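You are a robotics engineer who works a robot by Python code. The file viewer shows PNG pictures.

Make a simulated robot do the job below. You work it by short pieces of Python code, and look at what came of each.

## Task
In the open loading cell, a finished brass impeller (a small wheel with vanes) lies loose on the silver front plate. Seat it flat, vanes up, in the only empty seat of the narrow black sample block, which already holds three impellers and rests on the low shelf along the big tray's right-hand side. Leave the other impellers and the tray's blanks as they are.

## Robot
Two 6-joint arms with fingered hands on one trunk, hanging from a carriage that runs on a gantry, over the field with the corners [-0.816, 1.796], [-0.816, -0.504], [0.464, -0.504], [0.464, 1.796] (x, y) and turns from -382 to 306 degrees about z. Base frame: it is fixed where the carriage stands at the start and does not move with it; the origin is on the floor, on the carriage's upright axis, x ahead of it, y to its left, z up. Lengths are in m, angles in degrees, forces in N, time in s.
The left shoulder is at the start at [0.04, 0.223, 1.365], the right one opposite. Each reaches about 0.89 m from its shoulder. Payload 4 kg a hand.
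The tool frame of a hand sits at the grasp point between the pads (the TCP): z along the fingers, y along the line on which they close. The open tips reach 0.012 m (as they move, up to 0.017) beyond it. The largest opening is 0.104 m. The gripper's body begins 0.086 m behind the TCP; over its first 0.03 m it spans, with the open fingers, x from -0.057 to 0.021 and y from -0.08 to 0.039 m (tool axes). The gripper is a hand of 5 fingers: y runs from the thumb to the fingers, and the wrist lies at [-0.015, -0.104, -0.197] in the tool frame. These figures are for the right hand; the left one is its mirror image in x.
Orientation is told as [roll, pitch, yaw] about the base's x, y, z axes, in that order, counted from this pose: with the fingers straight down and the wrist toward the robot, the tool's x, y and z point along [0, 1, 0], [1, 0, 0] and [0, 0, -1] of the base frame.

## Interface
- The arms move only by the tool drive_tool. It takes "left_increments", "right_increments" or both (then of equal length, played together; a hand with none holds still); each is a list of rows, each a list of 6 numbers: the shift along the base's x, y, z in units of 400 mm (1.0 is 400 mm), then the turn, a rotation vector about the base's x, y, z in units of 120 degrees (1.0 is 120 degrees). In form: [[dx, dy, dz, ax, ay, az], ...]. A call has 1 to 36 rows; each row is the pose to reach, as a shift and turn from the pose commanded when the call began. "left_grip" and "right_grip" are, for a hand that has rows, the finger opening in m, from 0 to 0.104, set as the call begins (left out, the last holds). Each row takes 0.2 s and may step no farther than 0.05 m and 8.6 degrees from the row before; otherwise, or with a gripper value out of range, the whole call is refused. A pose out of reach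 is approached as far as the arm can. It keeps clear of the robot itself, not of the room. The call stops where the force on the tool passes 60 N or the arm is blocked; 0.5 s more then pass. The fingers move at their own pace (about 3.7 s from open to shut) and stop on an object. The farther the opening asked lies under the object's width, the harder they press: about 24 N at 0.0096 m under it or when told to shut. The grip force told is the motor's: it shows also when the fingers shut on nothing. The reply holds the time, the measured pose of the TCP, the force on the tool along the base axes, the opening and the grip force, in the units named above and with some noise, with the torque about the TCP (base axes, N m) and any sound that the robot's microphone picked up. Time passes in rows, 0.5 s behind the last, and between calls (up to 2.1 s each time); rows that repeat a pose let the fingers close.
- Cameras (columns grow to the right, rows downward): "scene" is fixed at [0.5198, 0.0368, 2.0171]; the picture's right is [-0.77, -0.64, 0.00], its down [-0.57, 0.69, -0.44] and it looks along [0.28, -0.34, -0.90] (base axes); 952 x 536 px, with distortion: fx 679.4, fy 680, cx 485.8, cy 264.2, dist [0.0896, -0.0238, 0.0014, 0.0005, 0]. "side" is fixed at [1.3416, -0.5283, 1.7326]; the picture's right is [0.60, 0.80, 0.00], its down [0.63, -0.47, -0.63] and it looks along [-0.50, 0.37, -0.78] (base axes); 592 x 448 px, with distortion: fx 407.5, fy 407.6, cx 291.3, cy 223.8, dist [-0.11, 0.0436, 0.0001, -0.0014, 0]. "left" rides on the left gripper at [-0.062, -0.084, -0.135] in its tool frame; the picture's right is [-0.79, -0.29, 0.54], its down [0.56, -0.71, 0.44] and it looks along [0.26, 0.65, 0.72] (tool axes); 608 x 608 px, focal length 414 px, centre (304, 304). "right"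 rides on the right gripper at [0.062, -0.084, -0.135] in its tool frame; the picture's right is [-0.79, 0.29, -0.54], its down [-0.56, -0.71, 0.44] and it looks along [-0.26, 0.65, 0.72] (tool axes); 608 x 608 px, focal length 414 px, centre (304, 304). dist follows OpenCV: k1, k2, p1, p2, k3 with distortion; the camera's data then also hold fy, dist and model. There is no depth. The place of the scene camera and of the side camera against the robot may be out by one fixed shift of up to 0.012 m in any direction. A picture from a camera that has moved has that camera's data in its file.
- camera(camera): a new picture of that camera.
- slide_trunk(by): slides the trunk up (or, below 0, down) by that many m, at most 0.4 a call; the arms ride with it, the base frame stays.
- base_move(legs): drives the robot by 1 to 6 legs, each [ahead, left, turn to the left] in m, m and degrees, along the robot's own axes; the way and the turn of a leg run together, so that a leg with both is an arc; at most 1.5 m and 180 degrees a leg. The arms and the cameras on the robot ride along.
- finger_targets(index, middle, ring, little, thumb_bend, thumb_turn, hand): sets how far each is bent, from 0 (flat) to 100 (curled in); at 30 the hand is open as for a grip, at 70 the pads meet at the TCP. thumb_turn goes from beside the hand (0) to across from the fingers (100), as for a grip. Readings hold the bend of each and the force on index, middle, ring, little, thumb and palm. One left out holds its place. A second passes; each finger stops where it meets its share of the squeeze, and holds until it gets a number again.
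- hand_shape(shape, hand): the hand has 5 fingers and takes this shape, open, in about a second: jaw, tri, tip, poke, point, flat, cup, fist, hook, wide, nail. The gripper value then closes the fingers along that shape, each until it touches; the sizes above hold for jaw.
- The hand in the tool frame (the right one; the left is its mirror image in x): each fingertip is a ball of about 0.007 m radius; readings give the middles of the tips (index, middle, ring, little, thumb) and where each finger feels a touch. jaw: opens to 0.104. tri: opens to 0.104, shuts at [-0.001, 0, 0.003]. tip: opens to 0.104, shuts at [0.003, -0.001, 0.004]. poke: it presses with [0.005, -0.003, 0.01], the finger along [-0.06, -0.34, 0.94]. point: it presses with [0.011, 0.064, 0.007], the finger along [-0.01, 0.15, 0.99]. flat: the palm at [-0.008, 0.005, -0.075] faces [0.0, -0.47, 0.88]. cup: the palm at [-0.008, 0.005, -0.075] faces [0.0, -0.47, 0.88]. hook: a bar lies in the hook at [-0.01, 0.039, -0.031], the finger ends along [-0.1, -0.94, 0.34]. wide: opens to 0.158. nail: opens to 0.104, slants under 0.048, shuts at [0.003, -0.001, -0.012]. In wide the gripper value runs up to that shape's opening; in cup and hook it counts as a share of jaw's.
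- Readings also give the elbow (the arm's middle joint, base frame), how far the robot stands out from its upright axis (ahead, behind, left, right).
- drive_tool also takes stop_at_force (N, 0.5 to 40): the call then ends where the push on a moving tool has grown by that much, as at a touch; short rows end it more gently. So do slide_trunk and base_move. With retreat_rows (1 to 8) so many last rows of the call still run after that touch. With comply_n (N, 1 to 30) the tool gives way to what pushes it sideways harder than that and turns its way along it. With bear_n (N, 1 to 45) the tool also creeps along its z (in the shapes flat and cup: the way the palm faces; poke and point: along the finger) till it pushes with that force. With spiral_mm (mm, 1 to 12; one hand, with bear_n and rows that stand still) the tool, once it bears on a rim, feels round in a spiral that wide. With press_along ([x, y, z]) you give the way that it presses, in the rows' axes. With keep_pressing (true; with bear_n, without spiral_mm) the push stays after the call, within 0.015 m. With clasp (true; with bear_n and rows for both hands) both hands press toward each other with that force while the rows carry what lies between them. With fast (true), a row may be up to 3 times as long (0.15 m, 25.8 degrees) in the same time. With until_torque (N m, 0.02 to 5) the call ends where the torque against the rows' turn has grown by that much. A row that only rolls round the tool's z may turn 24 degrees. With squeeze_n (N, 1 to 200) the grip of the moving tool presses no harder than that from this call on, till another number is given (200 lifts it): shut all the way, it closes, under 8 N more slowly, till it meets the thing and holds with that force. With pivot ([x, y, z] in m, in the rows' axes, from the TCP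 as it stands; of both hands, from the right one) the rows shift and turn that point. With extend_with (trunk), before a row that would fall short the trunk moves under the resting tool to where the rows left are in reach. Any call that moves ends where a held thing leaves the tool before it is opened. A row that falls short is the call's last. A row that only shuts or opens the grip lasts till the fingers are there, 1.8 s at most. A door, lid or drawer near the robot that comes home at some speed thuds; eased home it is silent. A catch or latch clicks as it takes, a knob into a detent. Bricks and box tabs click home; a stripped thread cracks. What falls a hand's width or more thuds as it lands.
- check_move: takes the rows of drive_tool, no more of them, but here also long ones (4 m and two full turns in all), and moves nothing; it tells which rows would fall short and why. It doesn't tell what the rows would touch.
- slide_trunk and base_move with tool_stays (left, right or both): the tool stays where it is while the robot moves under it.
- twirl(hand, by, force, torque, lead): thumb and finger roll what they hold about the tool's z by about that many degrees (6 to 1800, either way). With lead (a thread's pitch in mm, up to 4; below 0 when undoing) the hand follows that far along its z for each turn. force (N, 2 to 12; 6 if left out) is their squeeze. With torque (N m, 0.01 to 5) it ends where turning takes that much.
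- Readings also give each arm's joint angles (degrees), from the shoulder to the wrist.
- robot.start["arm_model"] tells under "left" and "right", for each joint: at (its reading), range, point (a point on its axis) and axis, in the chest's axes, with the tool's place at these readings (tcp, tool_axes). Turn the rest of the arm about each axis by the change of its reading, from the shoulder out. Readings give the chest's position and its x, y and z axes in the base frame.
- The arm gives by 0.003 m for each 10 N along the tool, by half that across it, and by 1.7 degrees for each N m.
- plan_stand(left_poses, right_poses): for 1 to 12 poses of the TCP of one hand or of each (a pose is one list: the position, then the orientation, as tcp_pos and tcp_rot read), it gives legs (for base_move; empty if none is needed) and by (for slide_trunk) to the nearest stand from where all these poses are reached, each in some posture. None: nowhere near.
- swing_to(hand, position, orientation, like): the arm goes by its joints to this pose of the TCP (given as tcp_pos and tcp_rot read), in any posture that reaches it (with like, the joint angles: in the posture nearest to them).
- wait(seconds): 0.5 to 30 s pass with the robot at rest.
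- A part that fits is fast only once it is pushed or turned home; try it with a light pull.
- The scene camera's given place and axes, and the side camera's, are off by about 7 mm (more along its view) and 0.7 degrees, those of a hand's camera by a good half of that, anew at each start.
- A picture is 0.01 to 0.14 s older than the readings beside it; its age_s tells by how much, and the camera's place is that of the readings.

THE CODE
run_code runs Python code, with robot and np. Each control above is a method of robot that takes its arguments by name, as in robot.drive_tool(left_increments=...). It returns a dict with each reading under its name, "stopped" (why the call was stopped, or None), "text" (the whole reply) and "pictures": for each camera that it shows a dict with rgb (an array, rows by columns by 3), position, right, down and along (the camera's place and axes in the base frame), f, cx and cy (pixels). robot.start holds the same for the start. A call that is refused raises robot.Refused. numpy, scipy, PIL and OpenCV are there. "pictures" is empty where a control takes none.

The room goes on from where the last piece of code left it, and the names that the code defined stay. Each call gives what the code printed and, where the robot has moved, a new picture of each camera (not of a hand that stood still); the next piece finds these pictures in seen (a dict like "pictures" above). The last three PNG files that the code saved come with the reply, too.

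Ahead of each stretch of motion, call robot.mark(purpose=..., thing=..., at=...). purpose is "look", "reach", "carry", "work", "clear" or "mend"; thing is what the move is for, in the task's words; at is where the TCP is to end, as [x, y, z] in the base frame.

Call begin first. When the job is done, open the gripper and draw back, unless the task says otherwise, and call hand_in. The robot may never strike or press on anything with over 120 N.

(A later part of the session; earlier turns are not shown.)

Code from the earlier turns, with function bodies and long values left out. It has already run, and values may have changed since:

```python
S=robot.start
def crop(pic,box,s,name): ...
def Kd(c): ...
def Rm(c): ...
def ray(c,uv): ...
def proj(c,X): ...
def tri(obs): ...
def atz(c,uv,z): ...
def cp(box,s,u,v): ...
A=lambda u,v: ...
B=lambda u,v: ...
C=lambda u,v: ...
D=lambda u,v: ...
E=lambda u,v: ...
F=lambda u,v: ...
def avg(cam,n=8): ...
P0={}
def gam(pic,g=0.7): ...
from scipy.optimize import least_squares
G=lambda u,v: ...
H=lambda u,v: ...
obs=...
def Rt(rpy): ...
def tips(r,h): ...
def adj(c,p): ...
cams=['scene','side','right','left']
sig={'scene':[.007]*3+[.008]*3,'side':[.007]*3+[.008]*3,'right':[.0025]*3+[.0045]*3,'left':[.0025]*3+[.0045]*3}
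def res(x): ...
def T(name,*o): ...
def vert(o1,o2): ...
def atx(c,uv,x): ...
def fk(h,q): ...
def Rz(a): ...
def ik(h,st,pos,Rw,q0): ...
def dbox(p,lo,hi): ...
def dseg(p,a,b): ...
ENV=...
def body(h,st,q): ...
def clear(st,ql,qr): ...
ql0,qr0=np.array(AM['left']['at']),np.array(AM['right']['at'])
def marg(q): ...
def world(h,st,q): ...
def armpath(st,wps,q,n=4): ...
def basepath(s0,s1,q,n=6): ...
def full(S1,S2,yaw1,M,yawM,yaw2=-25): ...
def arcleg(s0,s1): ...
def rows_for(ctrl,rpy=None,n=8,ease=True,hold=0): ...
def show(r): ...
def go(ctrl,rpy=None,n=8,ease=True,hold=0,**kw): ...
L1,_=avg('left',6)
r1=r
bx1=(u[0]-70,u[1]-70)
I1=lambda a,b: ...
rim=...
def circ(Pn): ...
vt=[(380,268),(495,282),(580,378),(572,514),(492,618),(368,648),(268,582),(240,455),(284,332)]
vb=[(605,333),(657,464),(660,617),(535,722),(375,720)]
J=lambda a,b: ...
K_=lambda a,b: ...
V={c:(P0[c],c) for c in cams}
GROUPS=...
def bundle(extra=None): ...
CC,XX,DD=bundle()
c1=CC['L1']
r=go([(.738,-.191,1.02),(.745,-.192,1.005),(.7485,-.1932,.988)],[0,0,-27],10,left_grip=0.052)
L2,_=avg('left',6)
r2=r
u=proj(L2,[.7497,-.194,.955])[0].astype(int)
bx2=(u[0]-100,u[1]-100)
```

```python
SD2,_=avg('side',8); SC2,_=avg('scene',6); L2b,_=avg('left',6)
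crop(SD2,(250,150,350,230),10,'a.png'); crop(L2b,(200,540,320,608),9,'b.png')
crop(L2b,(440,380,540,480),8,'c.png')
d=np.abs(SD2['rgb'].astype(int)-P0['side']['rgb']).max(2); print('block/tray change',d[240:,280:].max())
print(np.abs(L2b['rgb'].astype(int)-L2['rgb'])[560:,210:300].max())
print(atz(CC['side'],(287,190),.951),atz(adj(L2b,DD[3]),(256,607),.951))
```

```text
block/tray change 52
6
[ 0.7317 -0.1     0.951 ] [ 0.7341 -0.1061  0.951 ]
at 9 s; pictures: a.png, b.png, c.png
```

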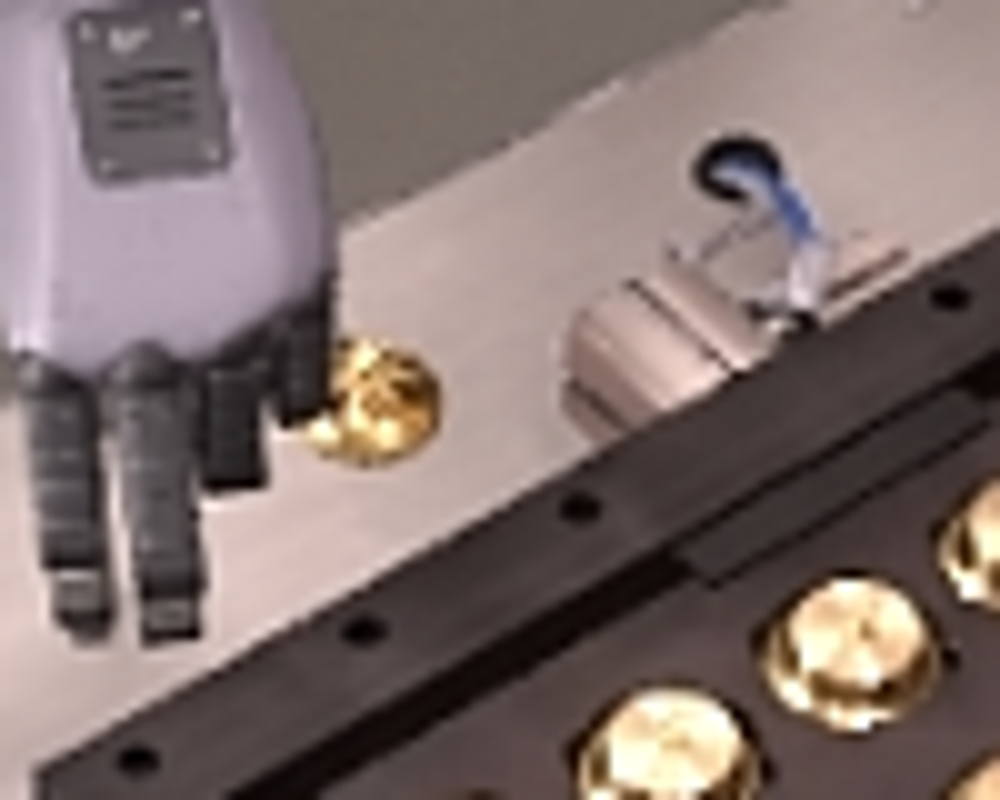

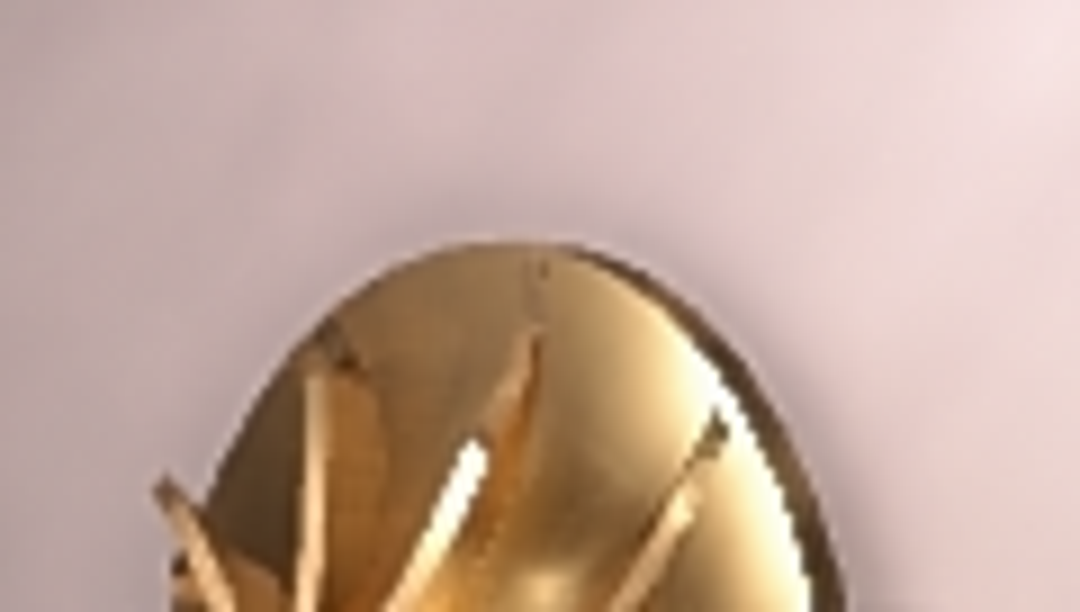

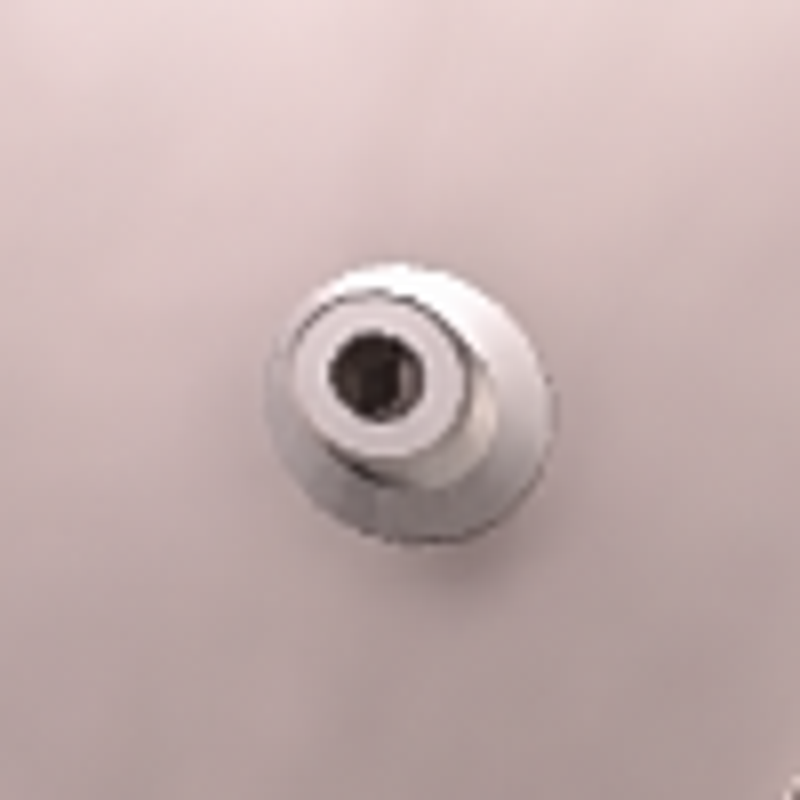

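```python
V['L2']=(L2b,'left'); obs['screw1']['L2']=cp((440,380),8,377,375)
crop(gam(L2b),(70,80,240,200),7,'a.png'); crop(gam(L2b),(0,490,170,608),6,'b.png'); crop(gam(L1),(70,490,240,608),6,'c.png')
c2=adj(L2b,DD[3]); print(proj(c2,XX['screw1'])-obs['screw1']['L2'])
M_=lambda a,b:cp((200,540),9,a,b)
print(circ([atz(c2,M_(*p),.9505) for p in [(210,490),(260,395),(320,320),(420,258),(520,243),(620,275),(700,345),(770,460),(812,600)]]))
print(circ([atz(c2,M_(*p),.962) for p in [(163,488),(318,372),(472,445),(688,500)]]))
N_=lambda a,b:cp((250,150),10,a,b)
print(atz(CC['side'],N_(368,407),.951),atz(CC['side'],D(360,425),.951))
st1=np.array([.1204,-.139,1.365,-45.03]); q=np.array(r['left_joint angles'])
for yaw in [-20,-27,-33,-38]:
    q2,e=ik('left',st1,[.731,-.1,.963],Rt([0,0,yaw]),q); print(yaw,q2.round(1),round(e,4),clear(st1,q2,qr0))
    print(robot.check_move(left_increments=rows_for([(.73,-.1,.988),(.73,-.1,.963)],[0,0,yaw],5))['text'])
```

```text
[[ 2.7233 -0.3586]]
(array([ 0.7316, -0.1006,  0.0204]), np.float64(6.631877991014002e-05))
(array([ 0.7126, -0.0869,  0.0372]), np.float64(0.0010606172552877914))
[ 0.7314 -0.1019  0.951 ] [ 0.749  -0.1946  0.951 ]
-20 [ -19.3   75.2    0.   111.  -142.9   54.1 -120.2] 0.0 [(-0.024, 'lua', 'door'), (-0.014, 'lfa', 'door')]
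every row is in reach
left fingertips at the last pose, as now bent (base frame): [[0.759, -0.12, 0.96], [0.765, -0.103, 0.96], [0.733, -0.074, 1.019], [0.736, -0.058, 1.026], [0.699, -0.09, 0.961]]
-27 [ -22.3   78.9    0.   109.3 -138.7   46.1 -125.7] 0.0 [(-0.027, 'lua', 'door'), (-0.017, 'lfa', 'door')]
every row is in reach
left fingertips at the last pose, as now bent (base frame): [[0.757, -0.123, 0.96], [0.765, -0.107, 0.96], [0.737, -0.075, 1.019], [0.741, -0.059, 1.026], [0.701, -0.086, 0.961]]
-33 [ -24.9   81.9    0.   107.4 -134.3   39.4 -131.8] 0.0 [(-0.029, 'lua', 'door'), (-0.019, 'lfa', 'door')]
every row is in reach
left fingertips at the last pose, as now bent (base frame): [[0.754, -0.126, 0.96], [0.764, -0.111, 0.96], [0.739, -0.076, 1.019], [0.745, -0.061, 1.026], [0.702, -0.083, 0.961]]
-38 [ -27.    83.9    0.   105.5 -129.5   33.9 -138.4] 0.0 [(-0.029, 'lua', 'door'), (-0.019, 'lfa', 'door')]
every row is in reach
left fingertips at the last pose, as now bent (base frame): [[0.752, -0.128, 0.96], [0.763, -0.114, 0.96], [0.742, -0.076, 1.019], [0.749, -0.062, 1.026], [0.704, -0.08, 0.961]]
at 9 s; pictures: scene, side, a.png, b.png, c.png
```

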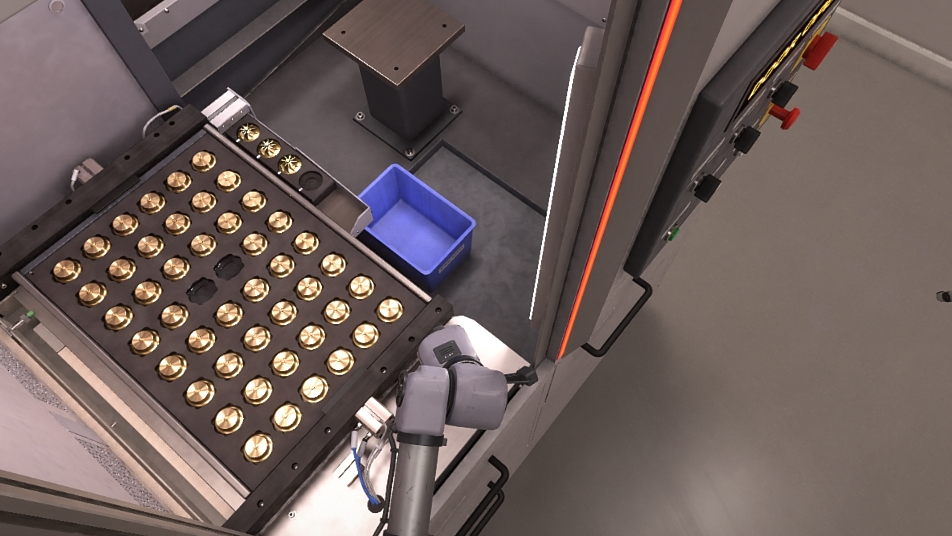

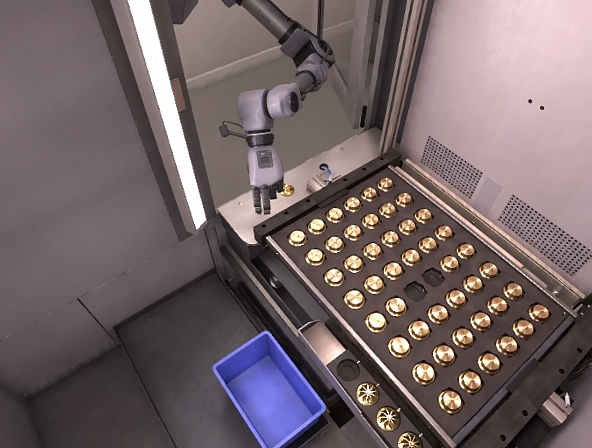

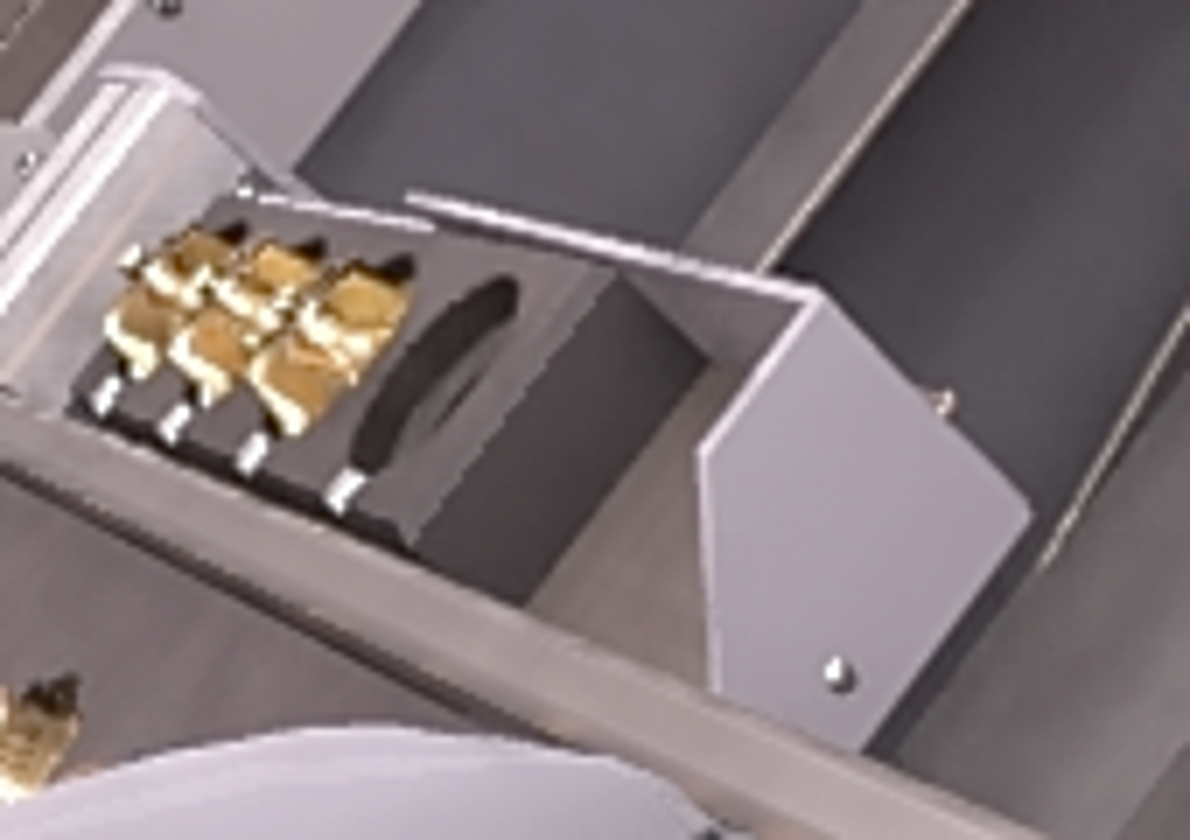

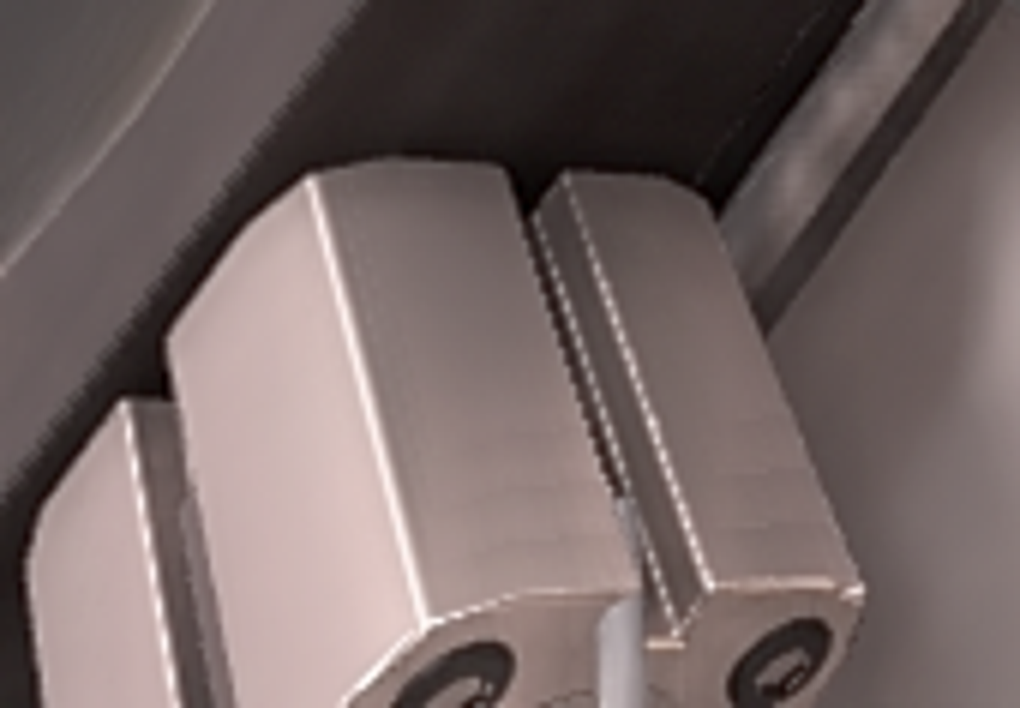

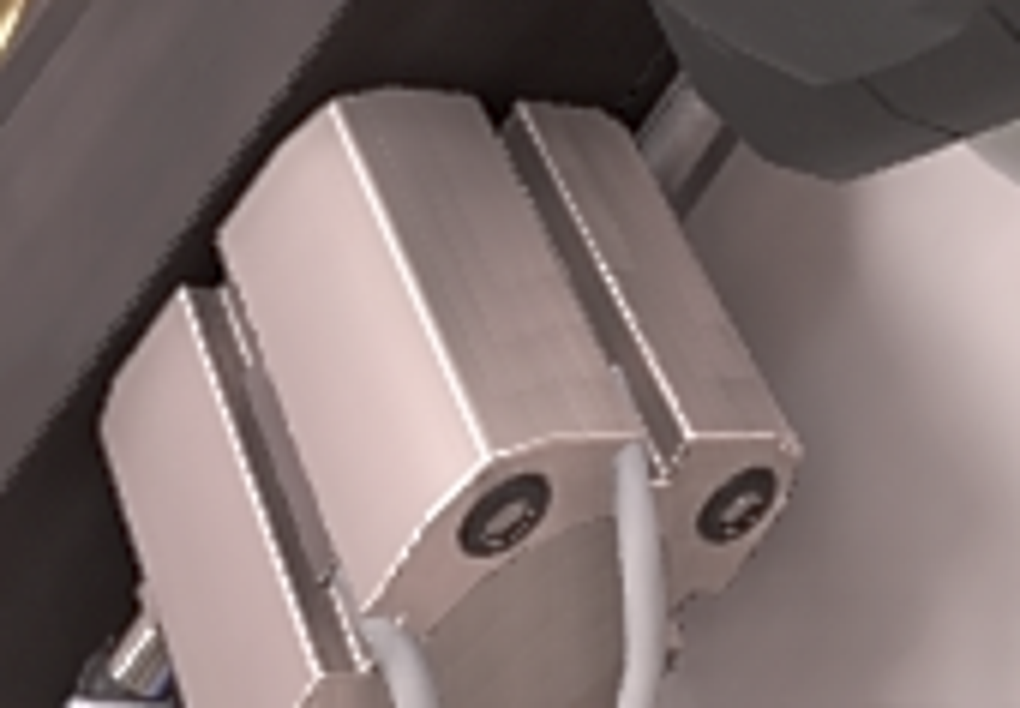

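```python
K2=lambda a,b:cp((70,80),7,a,b)
for k,p in zip(['mark4','mark3','mark2','mark1','shelfcorner','ss1'],[(346,490),(254,451),(175,422),(106,396),(815,293),(839,674)]): obs[k]['L2']=K2(*p)
a_=lambda a,b:cp((0,490),6,a,b); b_=lambda a,b:cp((70,490),6,a,b)
obs['cy1']={'L2':a_(428,622),'L1':b_(490,456)}; obs['cy2']={'L2':a_(310,175),'L1':b_(333,103)}; obs['cy3']={'L2':a_(710,587),'L1':b_(690,436)}
obs['cy4']={'L2':a_(125,402),'L1':b_(183,289)}
obs['h1']['L2']=(235.5,222.3)
CC,XX,DD=bundle()
for k in ['imp top','screw1','pc','seat','mark4','shelfcorner','h1','cy1','cy2','cy3','cy4']:
    print(k,XX[k],{c:np.round(proj(CC[c],XX[k])[0]-uv,1) for c,uv in obs[k].items()})
rim2=[(210,490),(260,395),(320,320),(420,258),(520,243),(620,275),(700,345),(770,460),(812,600)]
print(circ([atz(CC['L2'],M_(*p),XX['pc'][2]+.0015) for p in rim2]))
p_now=np.array(r['left_tcp_pos']); q=np.array(r['left_joint angles'])
for th in [8,10,12,14]:
    b=np.array([.727,-.104])-(Rz(th)@(p_now-st1[:3]))[:2]; st=np.r_[b,1.365,st1[3]+th]
    print(th,st,clear(st,q,qr0))
    for yaw in [-27+th,-25]:
        q2,e=ik('left',st,[.731,-.1,.963],Rt([0,0,yaw]),q); el=body('left',st,q2)[1][1][-1]
        print('   ',yaw,q2.round(1),round(e,4),ENV['door'](el)-.07)
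```

```text
cost 25.559174270478625
[[ 0.0106 -0.0056 -0.0088  0.0013  0.0003  0.0014]
 [-0.0003 -0.0054 -0.0046  0.0032  0.0086 -0.0019]
 [ 0.0001 -0.0021  0.0044  0.0008  0.0011  0.005 ]
 [ 0.0017  0.     -0.0012 -0.0028  0.0031  0.0024]]
sd left [0.0017 0.0017 0.0019 0.0024 0.0021 0.0023] sd pt [0.0021 0.0018 0.0022]
imp top [ 0.7501 -0.1941  0.9665] {'scene': array([-0.4, -0.2]), 'right': array([ 0. , -0.4]), 'L1': array([0.3, 0. ])}
screw1 [ 0.6956 -0.2252  0.9543] {'scene': array([0.1, 0.3]), 'side': array([0., 0.]), 'right': array([ 0.1, -0.2]), 'L1': array([-0.2,  0.1]), 'L2': array([ 0.2, -0.1])}
pc [ 0.6735 -0.2808  0.949 ] {'L1': array([-0.,  0.]), 'scene': array([-0.1, -0. ]), 'side': array([-0.2, -0. ])}
seat [ 1.1934 -0.2929  0.9725] {'scene': array([-0. , -0.1]), 'side': array([ 0. , -0.1])}
mark4 [ 1.1937 -0.2678  0.9723] {'scene': array([-0. ,  0.1]), 'side': array([-0., -0.]), 'right': array([0.1, 0. ]), 'L1': array([ 0., -0.]), 'L2': array([-0.2, -0.1])}
shelfcorner [ 1.0721 -0.3197  0.9737] {'scene': array([ 0.2, -0. ]), 'side': array([-0.1,  0.1]), 'right': array([-0.2, -0. ]), 'L1': array([-0.2, -0.1]), 'L2': array([0.1, 0.1])}
h1 [ 0.8341 -0.2409  1.0087] {'scene': array([ 0.3, -0.2]), 'side': array([-0.3, -0. ]), 'right': array([0.1, 0.1]), 'L2': array([-0.2,  0.1])}
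cy1 [ 0.7771 -0.0732  1.0041] {'L2': array([0. , 0.1]), 'L1': array([-0. , -0.1])}
cy2 [ 0.8181 -0.0732  1.0043] {'L2': array([0. , 0.2]), 'L1': array([-0. , -0.2])}
cy3 [ 0.7769 -0.0751  0.9833] {'L2': array([-0. , -0.1]), 'L1': array([0. , 0.1])}
cy4 [ 0.8181 -0.0523  1.006 ] {'L2': array([-0. , -0.1]), 'L1': array([0. , 0.1])}
(array([ 0.7314, -0.1006,  0.0204]), np.float64(6.579558696109307e-05))
8 [  0.0958  -0.1364   1.365  -37.03  ] [(0.032, 'lua', 'door'), (0.032, 'lwr', 'cyl')]
    -19 [   2.7   48.6    0.   102.6 -147.7   68.2 -150.7] 0.0 0.03896973028302536
    -25 [   2.1   50.     0.   100.8 -142.6   64.4 -157.5] 0.0 0.03297496610723248
10 [  0.0973  -0.1584   1.365  -35.03  ] [(0.032, 'lwr', 'cyl'), (0.045, 'lua', 'door')]
    -17 [   2.8   48.6    0.   102.5 -147.7   68.2 -150.7] 0.0 0.0524640863532594
    -25 [   2.    50.4    0.   100.2 -140.9   63.3 -160.1] 0.0 0.044922205650444316
12 [  0.0996  -0.1803   1.365  -33.03  ] [(0.032, 'lwr', 'cyl'), (0.058, 'lua', 'door')]
    -15 [   2.8   48.5    0.   102.5 -147.8   68.2 -150.7] 0.0 0.06612825761193564
    -25 [   1.9   50.7    0.    99.5 -139.1   62.2 -162.7] 0.0 0.05726675598442649
14 [  0.1026  -0.2022   1.365  -31.03  ] [(0.032, 'lwr', 'cyl'), (0.072, 'lua', 'door')]
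    -13 [   2.8   48.5    0.   102.5 -147.8   68.2 -150.8] 0.0 0.07994511086344203
    -25 [   1.8   50.9    0.    98.8 -137.3   61.3 -165.4] 0.0 0.06998855158678693
at 9 s; pictures: none, as the robot has not moved
```

```python
Rn=Rt(r['left_tcp_rot']); tool=lambda X:Rn.T@(X-p_now)
crop(gam(L2b,.5),(140,190,320,370),6,'a.png'); crop(gam(SD2,.6),(235,150,305,220),14,'b.png'); crop(gam(SC2,.6),(395,305,485,395),10,'c.png')
for nm,uv in [('ring PIP low',(235,490)),('little PIP low',(305,427)),('ring MCP',(235,365)),('little MCP',(310,300)),('mid PIP',(165,595)),('mid MCP',(140,370))]:
    o,v=ray(CC['side'],N_(*uv)); o=tool(o); v=Rn.T@v
    print(nm,[o+v*(y-o[1])/v[1] for y in (.01,.02,.03,.04)])
```

```text
ring PIP low [array([ 0.0316,  0.01  , -0.0127]), array([ 0.0306,  0.02  , -0.0238]), array([ 0.0297,  0.03  , -0.0349]), array([ 0.0287,  0.04  , -0.0461])]
little PIP low [array([ 0.0494,  0.01  , -0.032 ]), array([ 0.0482,  0.02  , -0.0428]), array([ 0.0469,  0.03  , -0.0536]), array([ 0.0457,  0.04  , -0.0644])]
ring MCP [array([ 0.0333,  0.01  , -0.0564]), array([ 0.0323,  0.02  , -0.0668]), array([ 0.0313,  0.03  , -0.0773]), array([ 0.0303,  0.04  , -0.0878])]
little MCP [array([ 0.0517,  0.01  , -0.0749]), array([ 0.0504,  0.02  , -0.0851]), array([ 0.0491,  0.03  , -0.0953]), array([ 0.0478,  0.04  , -0.1054])]
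mid PIP [array([0.0125, 0.01  , 0.0228]), array([0.0118, 0.02  , 0.0112]), array([ 0.0111,  0.03  , -0.0005]), array([ 0.0104,  0.04  , -0.0121])]
mid MCP [array([ 0.0109,  0.01  , -0.0587]), array([ 0.0102,  0.02  , -0.0692]), array([ 0.0095,  0.03  , -0.0796]), array([ 0.0089,  0.04  , -0.09  ])]
at 9 s; pictures: a.png, b.png, c.png
```

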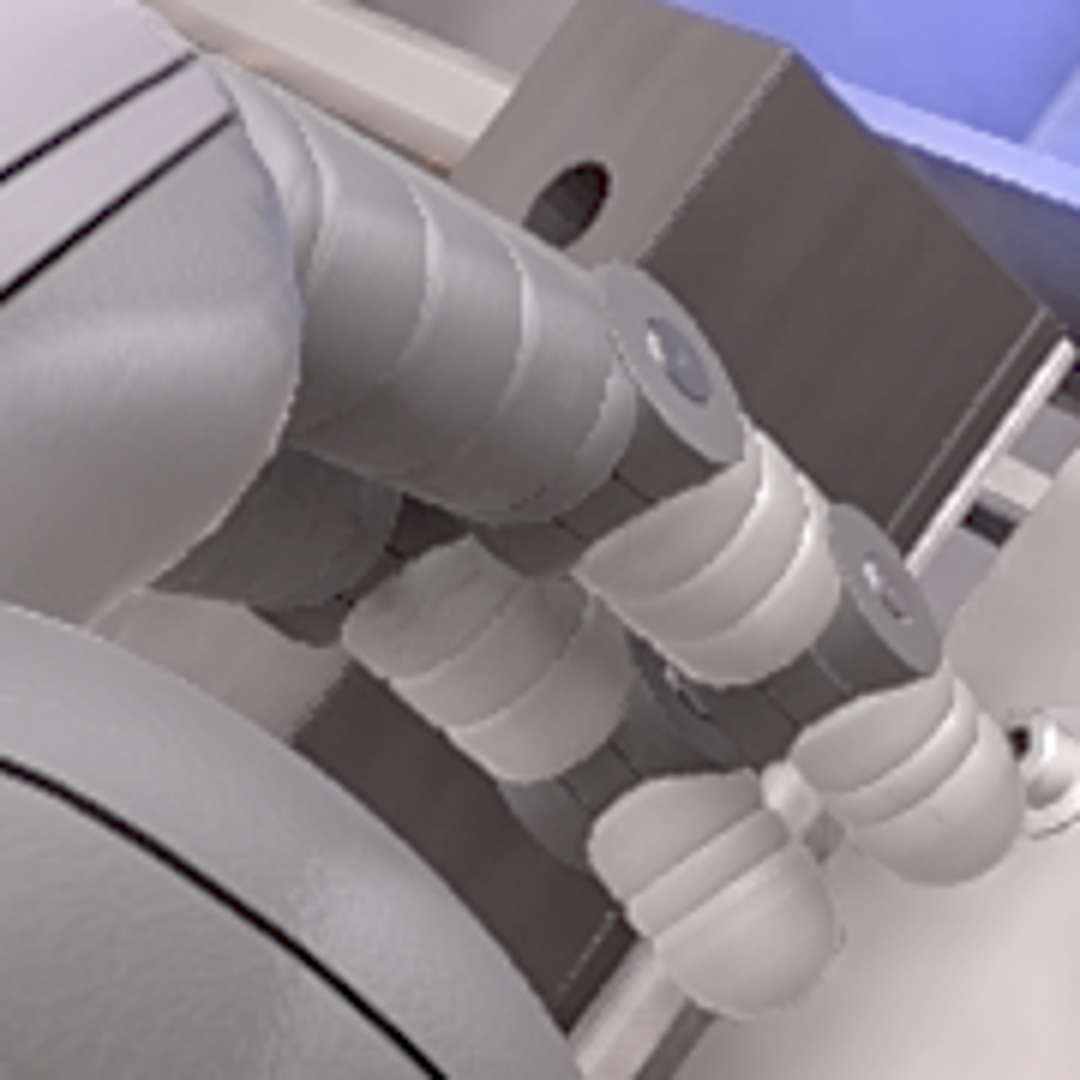

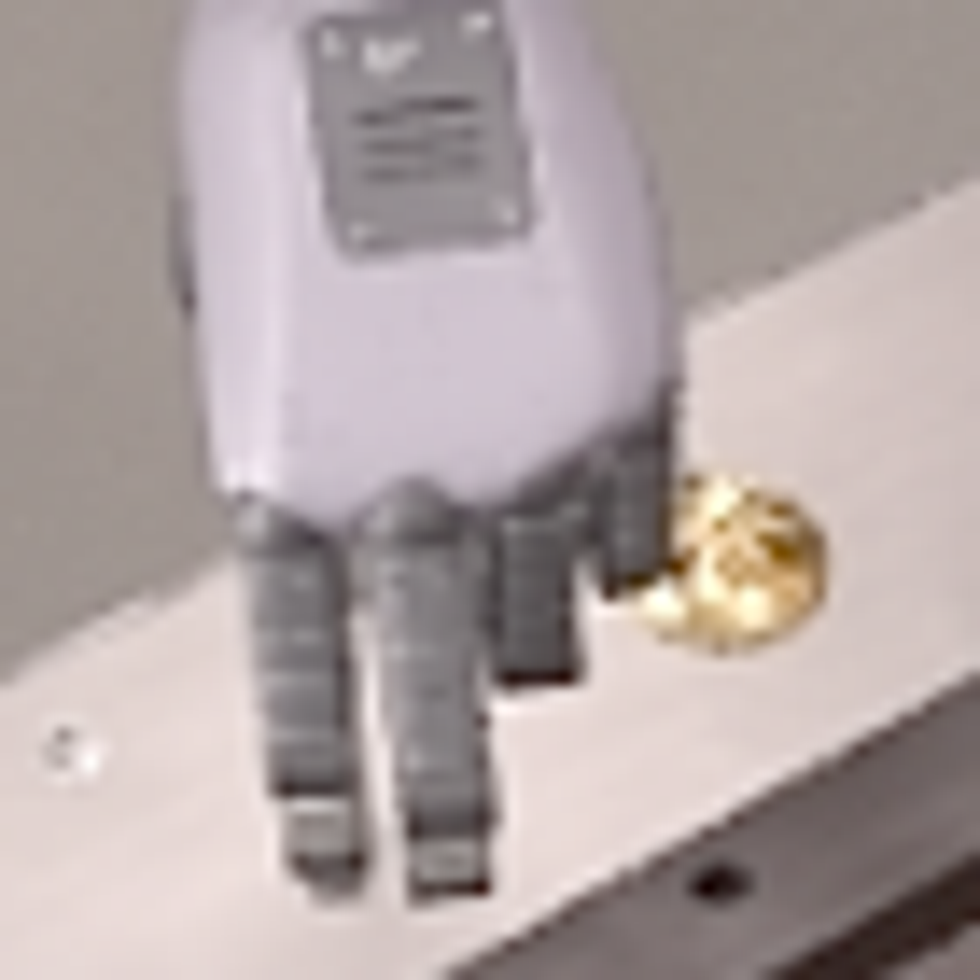

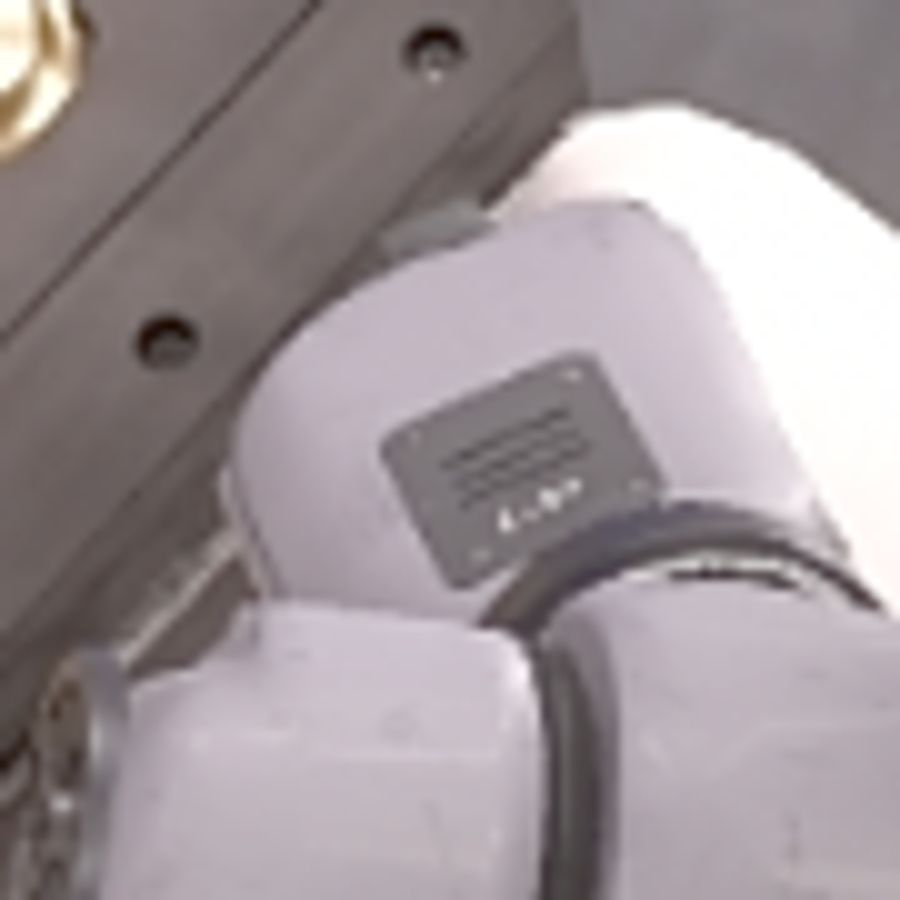

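```python
th=10; b=np.array([.7295,-.1015])-(Rz(th)@(p_now-st1[:3]))[:2]
leg=arcleg((st1[0],st1[1],st1[3]),(b[0],b[1],st1[3]+th)); print(leg)
robot.mark(purpose="reach",thing="loose brass impeller",at=[0.7295,-0.1015,0.988])
r=robot.base_move(legs=[leg]); show(r)
cmd={'p':np.array(r['left_tcp_pos']),'R':Rt(r['left_tcp_rot'])}
L3,_=avg('left',8); r3=r
u=proj(L3,[.7314,-.1006,.955])[0].astype(int); bx3=(u[0]-80,u[1]-80); print(bx3)
crop(L3,(u[0]-80,u[1]-80,u[0]+80,u[1]+80),7,'a.png'); print(tips(r,'left'))
```

```text
[-0.004943785162695289, -0.026221290376158474, 10.0]
stopped: None
clock: 9.8
left_tcp_pos: [0.7301, -0.104, 0.9886]
left_tcp_rot: [-0.1, 0.0, -16.9]
left_contact_force: [0.1, 0.0, 1.1]
left_wrist_torque: [-0.01, -0.01, 0.0]
left_width: 0.0513
left_grasp_force: 0.1
left_shape: tri
left_bend: [50.0, 50.0, 95.0, 96.0, 50.0, 100.0]
left_finger forces: [0.1, 0.1, 0.1, 0.0, 0.0, 0.0]
left_fingertips: [[-0.0083, 0.0327, 0.0039], [0.0102, 0.0324, 0.0034], [0.0258, -0.0071, -0.055], [0.0422, -0.01, -0.0618], [0.0001, -0.0347, 0.0031]]
left_joint angles: [4.2, 50.8, 0.0, 105.5, -145.9, 71.8, -148.7]
left_elbow: [0.4525, 0.1957, 1.1494]
trunk travel left (down, up): [-0.538, 0.262]
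robot x, y, heading: [0.0993, -0.1573, -35.0]
stands out: [0.547, 0.094, 0.564, 0.558]
chest position: [0.0982, -0.1584, 1.3654]
chest axes: [[0.8186, -0.5743, -0.0001], [0.5743, 0.8186, 0.0], [0.0001, 0.0, 1.0]]
(np.int64(258), np.int64(330))
[[ 0.759  -0.1215  0.9847]
 [ 0.7641 -0.1037  0.9852]
 [ 0.7308 -0.0772  1.0436]
 [ 0.7328 -0.0606  1.0503]
 [ 0.6969 -0.0938  0.9855]]
at 10 s; pictures: scene, right, left, side, a.png
```

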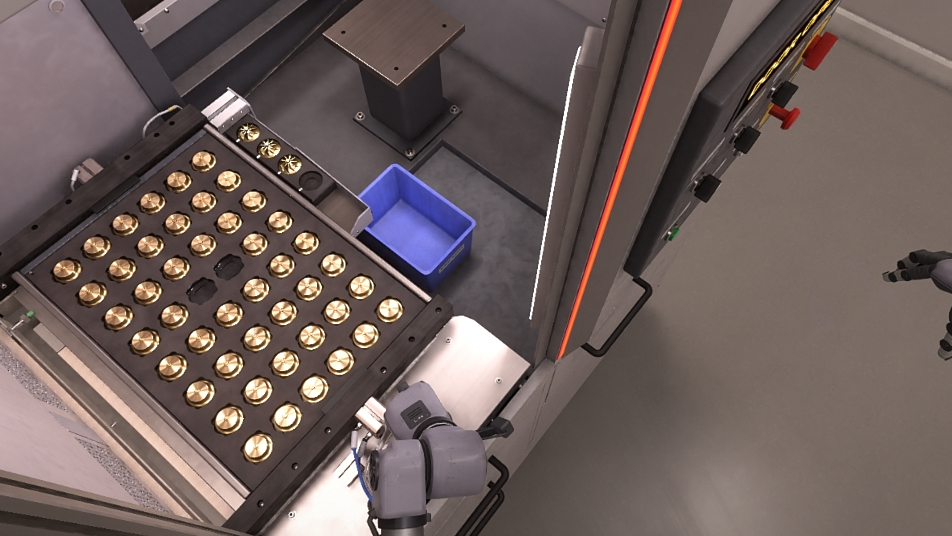

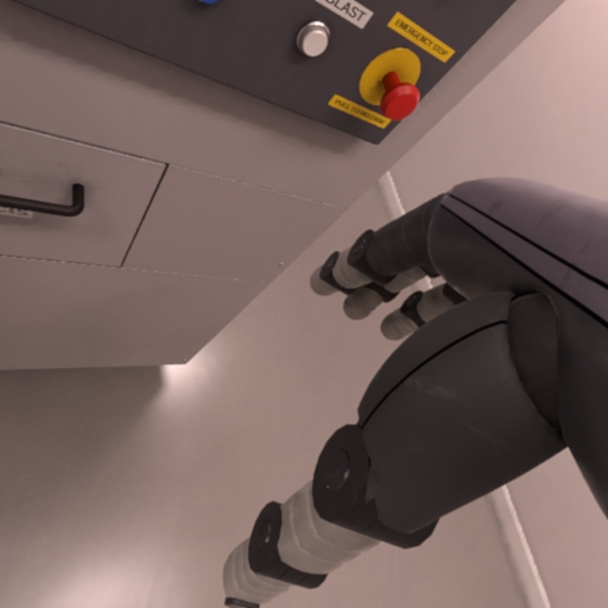

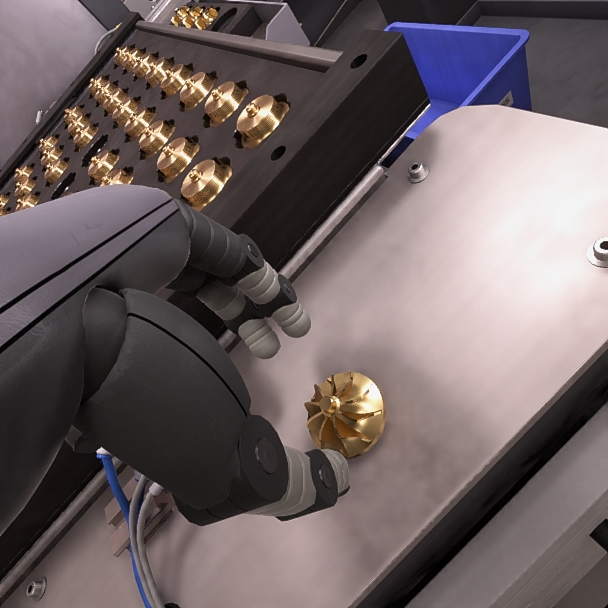

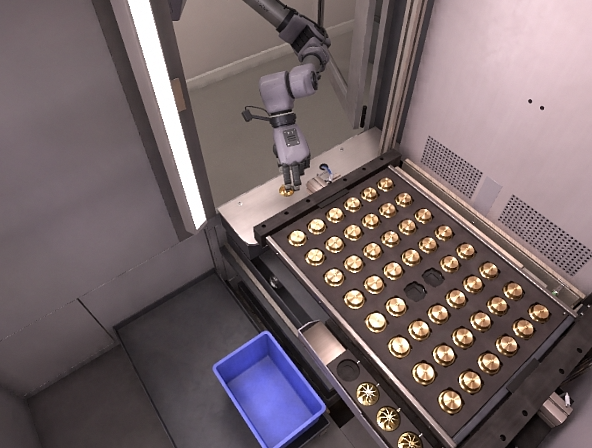

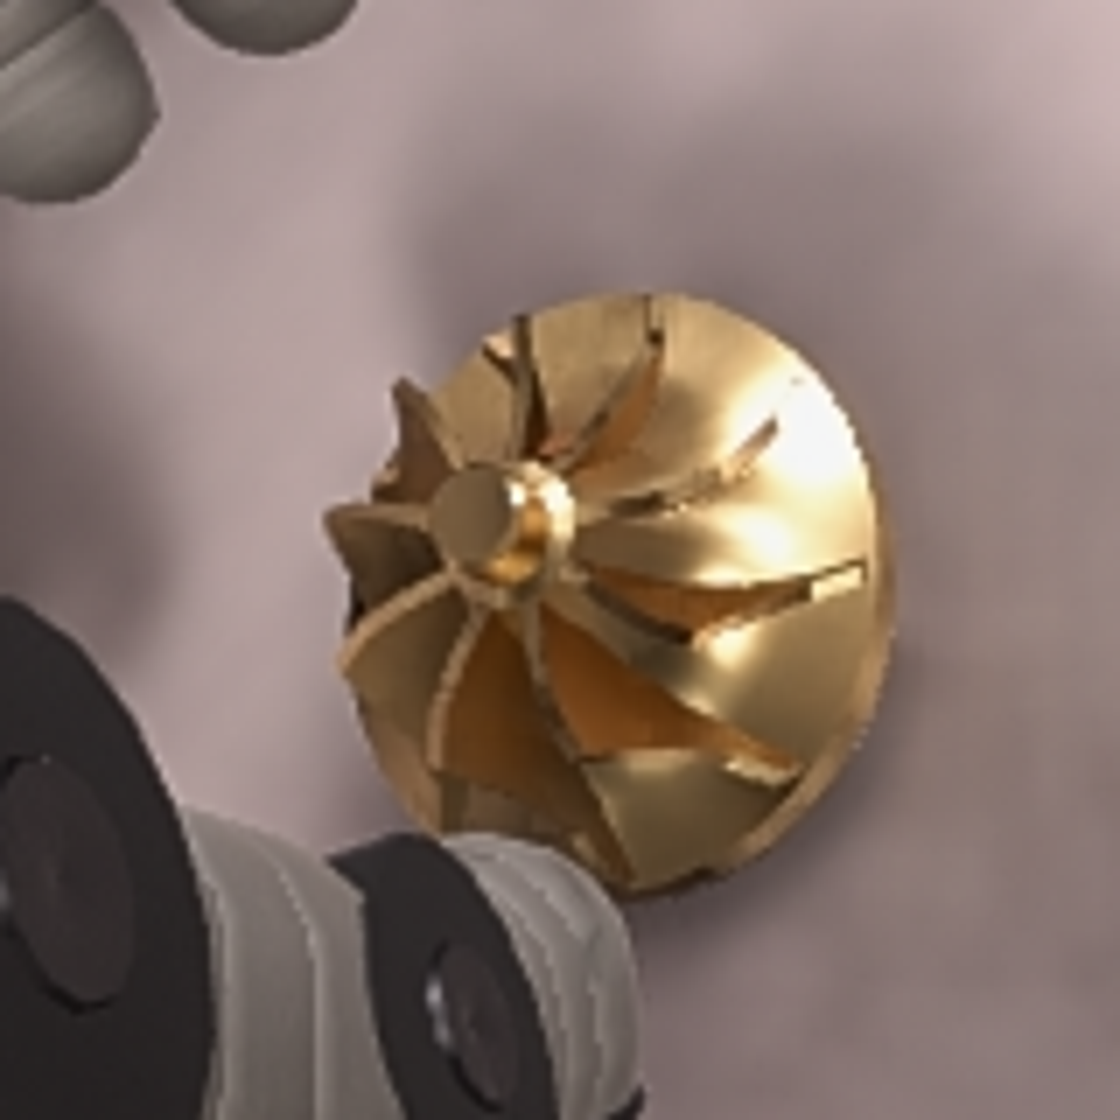

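```python
I3=lambda a,b:cp(bx3,7,a,b)
def darkc(pic,uv,w=7):
    x,y=int(round(uv[0])),int(round(uv[1])); g=pic['rgb'][y-w:y+w+1,x-w:x+w+1].astype(float).mean(2)
    m=np.clip((g.min()+np.median(g))/2+3-g,0,4); yy,xx=np.mgrid[-w:w+1,-w:w+1]; return (x+(m*xx).sum()/m.sum(),y+(m*yy).sum()/m.sum())
V['L3']=(L3,'left')
obs['h1']['L3']=darkc(L3,(358,61),11); obs['h2']['L3']=darkc(L3,(278,153),11); obs['screw2']['L3']=darkc(L3,(415,167),5)
print([obs[k]['L3'] for k in('h1','h2','screw2')])
CC,XX,DD=bundle()
for k in ['imp top','screw2','pc','seat','h1','h2']:
    print(k,XX[k],{c:np.round(proj(CC[c],XX[k])[0]-uv,1) for c,uv in obs[k].items()})
c3=CC['L3']; zp=XX['pc'][2]
rim3=[(432,393),(480,345),(560,305),(640,292),(720,305),(790,352),(845,430),(872,520),(875,610),(850,700),(800,785),(750,840),(420,815),(370,735)]
print('rim top',circ([atz(c3,I3(*p),zp+.0015) for p in rim3]), circ([atz(CC['L2'],M_(*p),zp+.0015) for p in rim2]))
for dz in (-.002,-.001,0): print('rim bottom',dz,circ([atz(c3,I3(*p),zp+dz) for p in [(880,490),(896,570),(888,650),(862,730),(820,795),(760,853)]]))
vt3=[(522,318),(640,358),(708,482),(688,636),(575,757),(436,765),(343,668),(328,517),(402,382)]
for z in (.961,.962,.963): print(z,circ([atz(c3,I3(*p),z) for p in vt3]))
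nose=atz(c3,I3(472,517),XX['imp top'][2]); print(nose)
print([round(np.degrees(np.arctan2(*(atz(c3,I3(*p),.962)[:2]-nose[:2])[::-1]))) for p in vt3])
for z in (.953,.955,.957): print(z,[(round(np.degrees(np.arctan2(*(d[::-1])))),round(np.linalg.norm(d),4)) for d in [atz(c3,I3(*p),z)[:2]-nose[:2] for p in [(652,297),(800,382),(862,570),(795,778),(628,878)]]])
```

```text
[(np.float64(358.50414201183435), np.float64(60.84023668639053)), (np.float64(278.0790273556231), np.float64(152.80060790273555)), (np.float64(414.04702194357367), np.float64(166.5705329153605))]
cost 29.815098721714595
[[ 0.0102 -0.0053 -0.0089  0.0009 -0.      0.0015]
 [-0.0001 -0.0045 -0.0049  0.0028  0.0088 -0.002 ]
 [ 0.     -0.0023  0.0048  0.0012  0.0006  0.0052]
 [ 0.0015 -0.0003 -0.0013 -0.0025  0.0028  0.0018]]
sd left [0.0017 0.0017 0.0019 0.0022 0.002  0.0022] sd pt [0.0021 0.0018 0.0022]
imp top [ 0.7503 -0.1943  0.9663] {'scene': array([-0.5, -0.1]), 'right': array([ 0. , -0.4]), 'L1': array([0.3, 0. ])}
screw2 [ 0.8042 -0.2256  0.9547] {'scene': array([0.1, 0. ]), 'right': array([0.5, 0.1]), 'L1': array([ 0.1, -0.2]), 'L3': array([-0.2,  0.4])}
pc [ 0.6736 -0.2811  0.9486] {'L1': array([-0.,  0.]), 'scene': array([-0.,  0.]), 'side': array([-0.2, -0. ])}
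seat [ 1.1938 -0.2933  0.9722] {'scene': array([-0. , -0.1]), 'side': array([-0. , -0.1])}
h1 [ 0.8348 -0.241   1.0083] {'scene': array([ 0.1, -0.3]), 'side': array([-0.1,  0.1]), 'right': array([0. , 0.1]), 'L2': array([-0.3,  0.4]), 'L3': array([ 0.2, -0.3])}
h2 [ 0.8343 -0.1765  1.0084] {'scene': array([0.3, 0.2]), 'side': array([0.2, 0. ]), 'right': array([-0.1,  0.3]), 'L3': array([-0.2, -0.1])}
rim top (array([ 0.7317, -0.1017,  0.0204]), np.float64(0.00020399316135162032)) (array([ 0.7317, -0.1004,  0.0205]), np.float64(6.653261435610052e-05))
rim bottom -0.002 (array([ 0.731 , -0.1015,  0.0198]), np.float64(4.475788353647451e-05))
rim bottom -0.001 (array([ 0.7305, -0.1017,  0.0197]), np.float64(4.4506844359375506e-05))
rim bottom 0 (array([ 0.7299, -0.102 ,  0.0196]), np.float64(4.425580518225048e-05))
0.961 (array([ 0.7321, -0.101 ,  0.0149]), np.float64(0.00021503638077083188))
0.962 (array([ 0.7315, -0.1012,  0.0148]), np.float64(0.00021372443551569254))
0.963 (array([ 0.7309, -0.1015,  0.0147]), np.float64(0.0002124124902605653))
[ 0.732  -0.1012  0.9663]
[-44, -83, -124, -161, 160, 121, 82, 39, -4]
0.953 [(-59, np.float64(0.0195)), (-98, np.float64(0.0203)), (-136, np.float64(0.0212)), (-173, np.float64(0.0218)), (152, np.float64(0.0206))]
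0.955 [(-62, np.float64(0.019)), (-101, np.float64(0.0207)), (-138, np.float64(0.0221)), (-172, np.float64(0.0227)), (154, np.float64(0.0212))]
0.957 [(-66, np.float64(0.0187)), (-104, np.float64(0.0211)), (-139, np.float64(0.023)), (-172, np.float64(0.0237)), (157, np.float64(0.0219))]
at 10 s; pictures: none, as the robot has not moved
```

```python
for Lx,rx in [(P0['left'],S),(L1,r1),(L2b,r2),(L3,r3)]:
    print(Rt(rx['left_tcp_rot']).T@(Lx['position']-np.array(rx['left_tcp_pos'])))
tgt=np.array([.7332,-.1022,.9612])
robot.mark(purpose="reach",thing="loose brass impeller",at=list(map(float,tgt)))
r=go([tgt+[0,0,.018],tgt],None,5,stop_at_force=4)
L4,_=avg('left',4); r4=r
crop(L4,(230,290,410,500),5,'a.png')
```

```text
[-0.062  -0.0842 -0.1356]
[-0.062  -0.0832 -0.136 ]
[-0.0615 -0.0831 -0.1363]
[-0.0611 -0.0849 -0.1356]
stopped: None
clock: 11.5
left_tcp_pos: [0.7319, -0.0988, 0.9622]
left_tcp_rot: [-0.1, 0.0, -16.9]
left_contact_force: [-0.9, 0.1, -0.2]
left_wrist_torque: [-0.04, 0.0, 0.01]
left_width: 0.0513
left_grasp_force: 0.0
left_shape: tri
left_bend: [50.0, 50.0, 95.0, 96.0, 50.0, 100.0]
left_finger forces: [0.1, 0.0, 0.0, 0.1, 0.0, 0.0]
left_fingertips: [[-0.0083, 0.0327, 0.0039], [0.0102, 0.0324, 0.0034], [0.0258, -0.0071, -0.055], [0.0422, -0.01, -0.0618], [0.0001, -0.0347, 0.0031]]
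left_joint angles: [2.8, 48.3, 0.0, 102.5, -147.9, 68.3, -150.6]
left_elbow: [0.443, 0.1882, 1.1372]
left joints allow a turn about the tool's z of: [10.0, -20.0]
trunk travel left (down, up): [-0.538, 0.262]
robot x, y, heading: [0.0992, -0.1574, -34.9]
stands out: [0.548, 0.094, 0.553, 0.558]
chest position: [0.0981, -0.1585, 1.3654]
chest axes: [[0.8188, -0.574, -0.0001], [0.574, 0.8188, 0.0], [0.0, -0.0001, 1.0]]
at 12 s; pictures: scene, left, side, a.png
```

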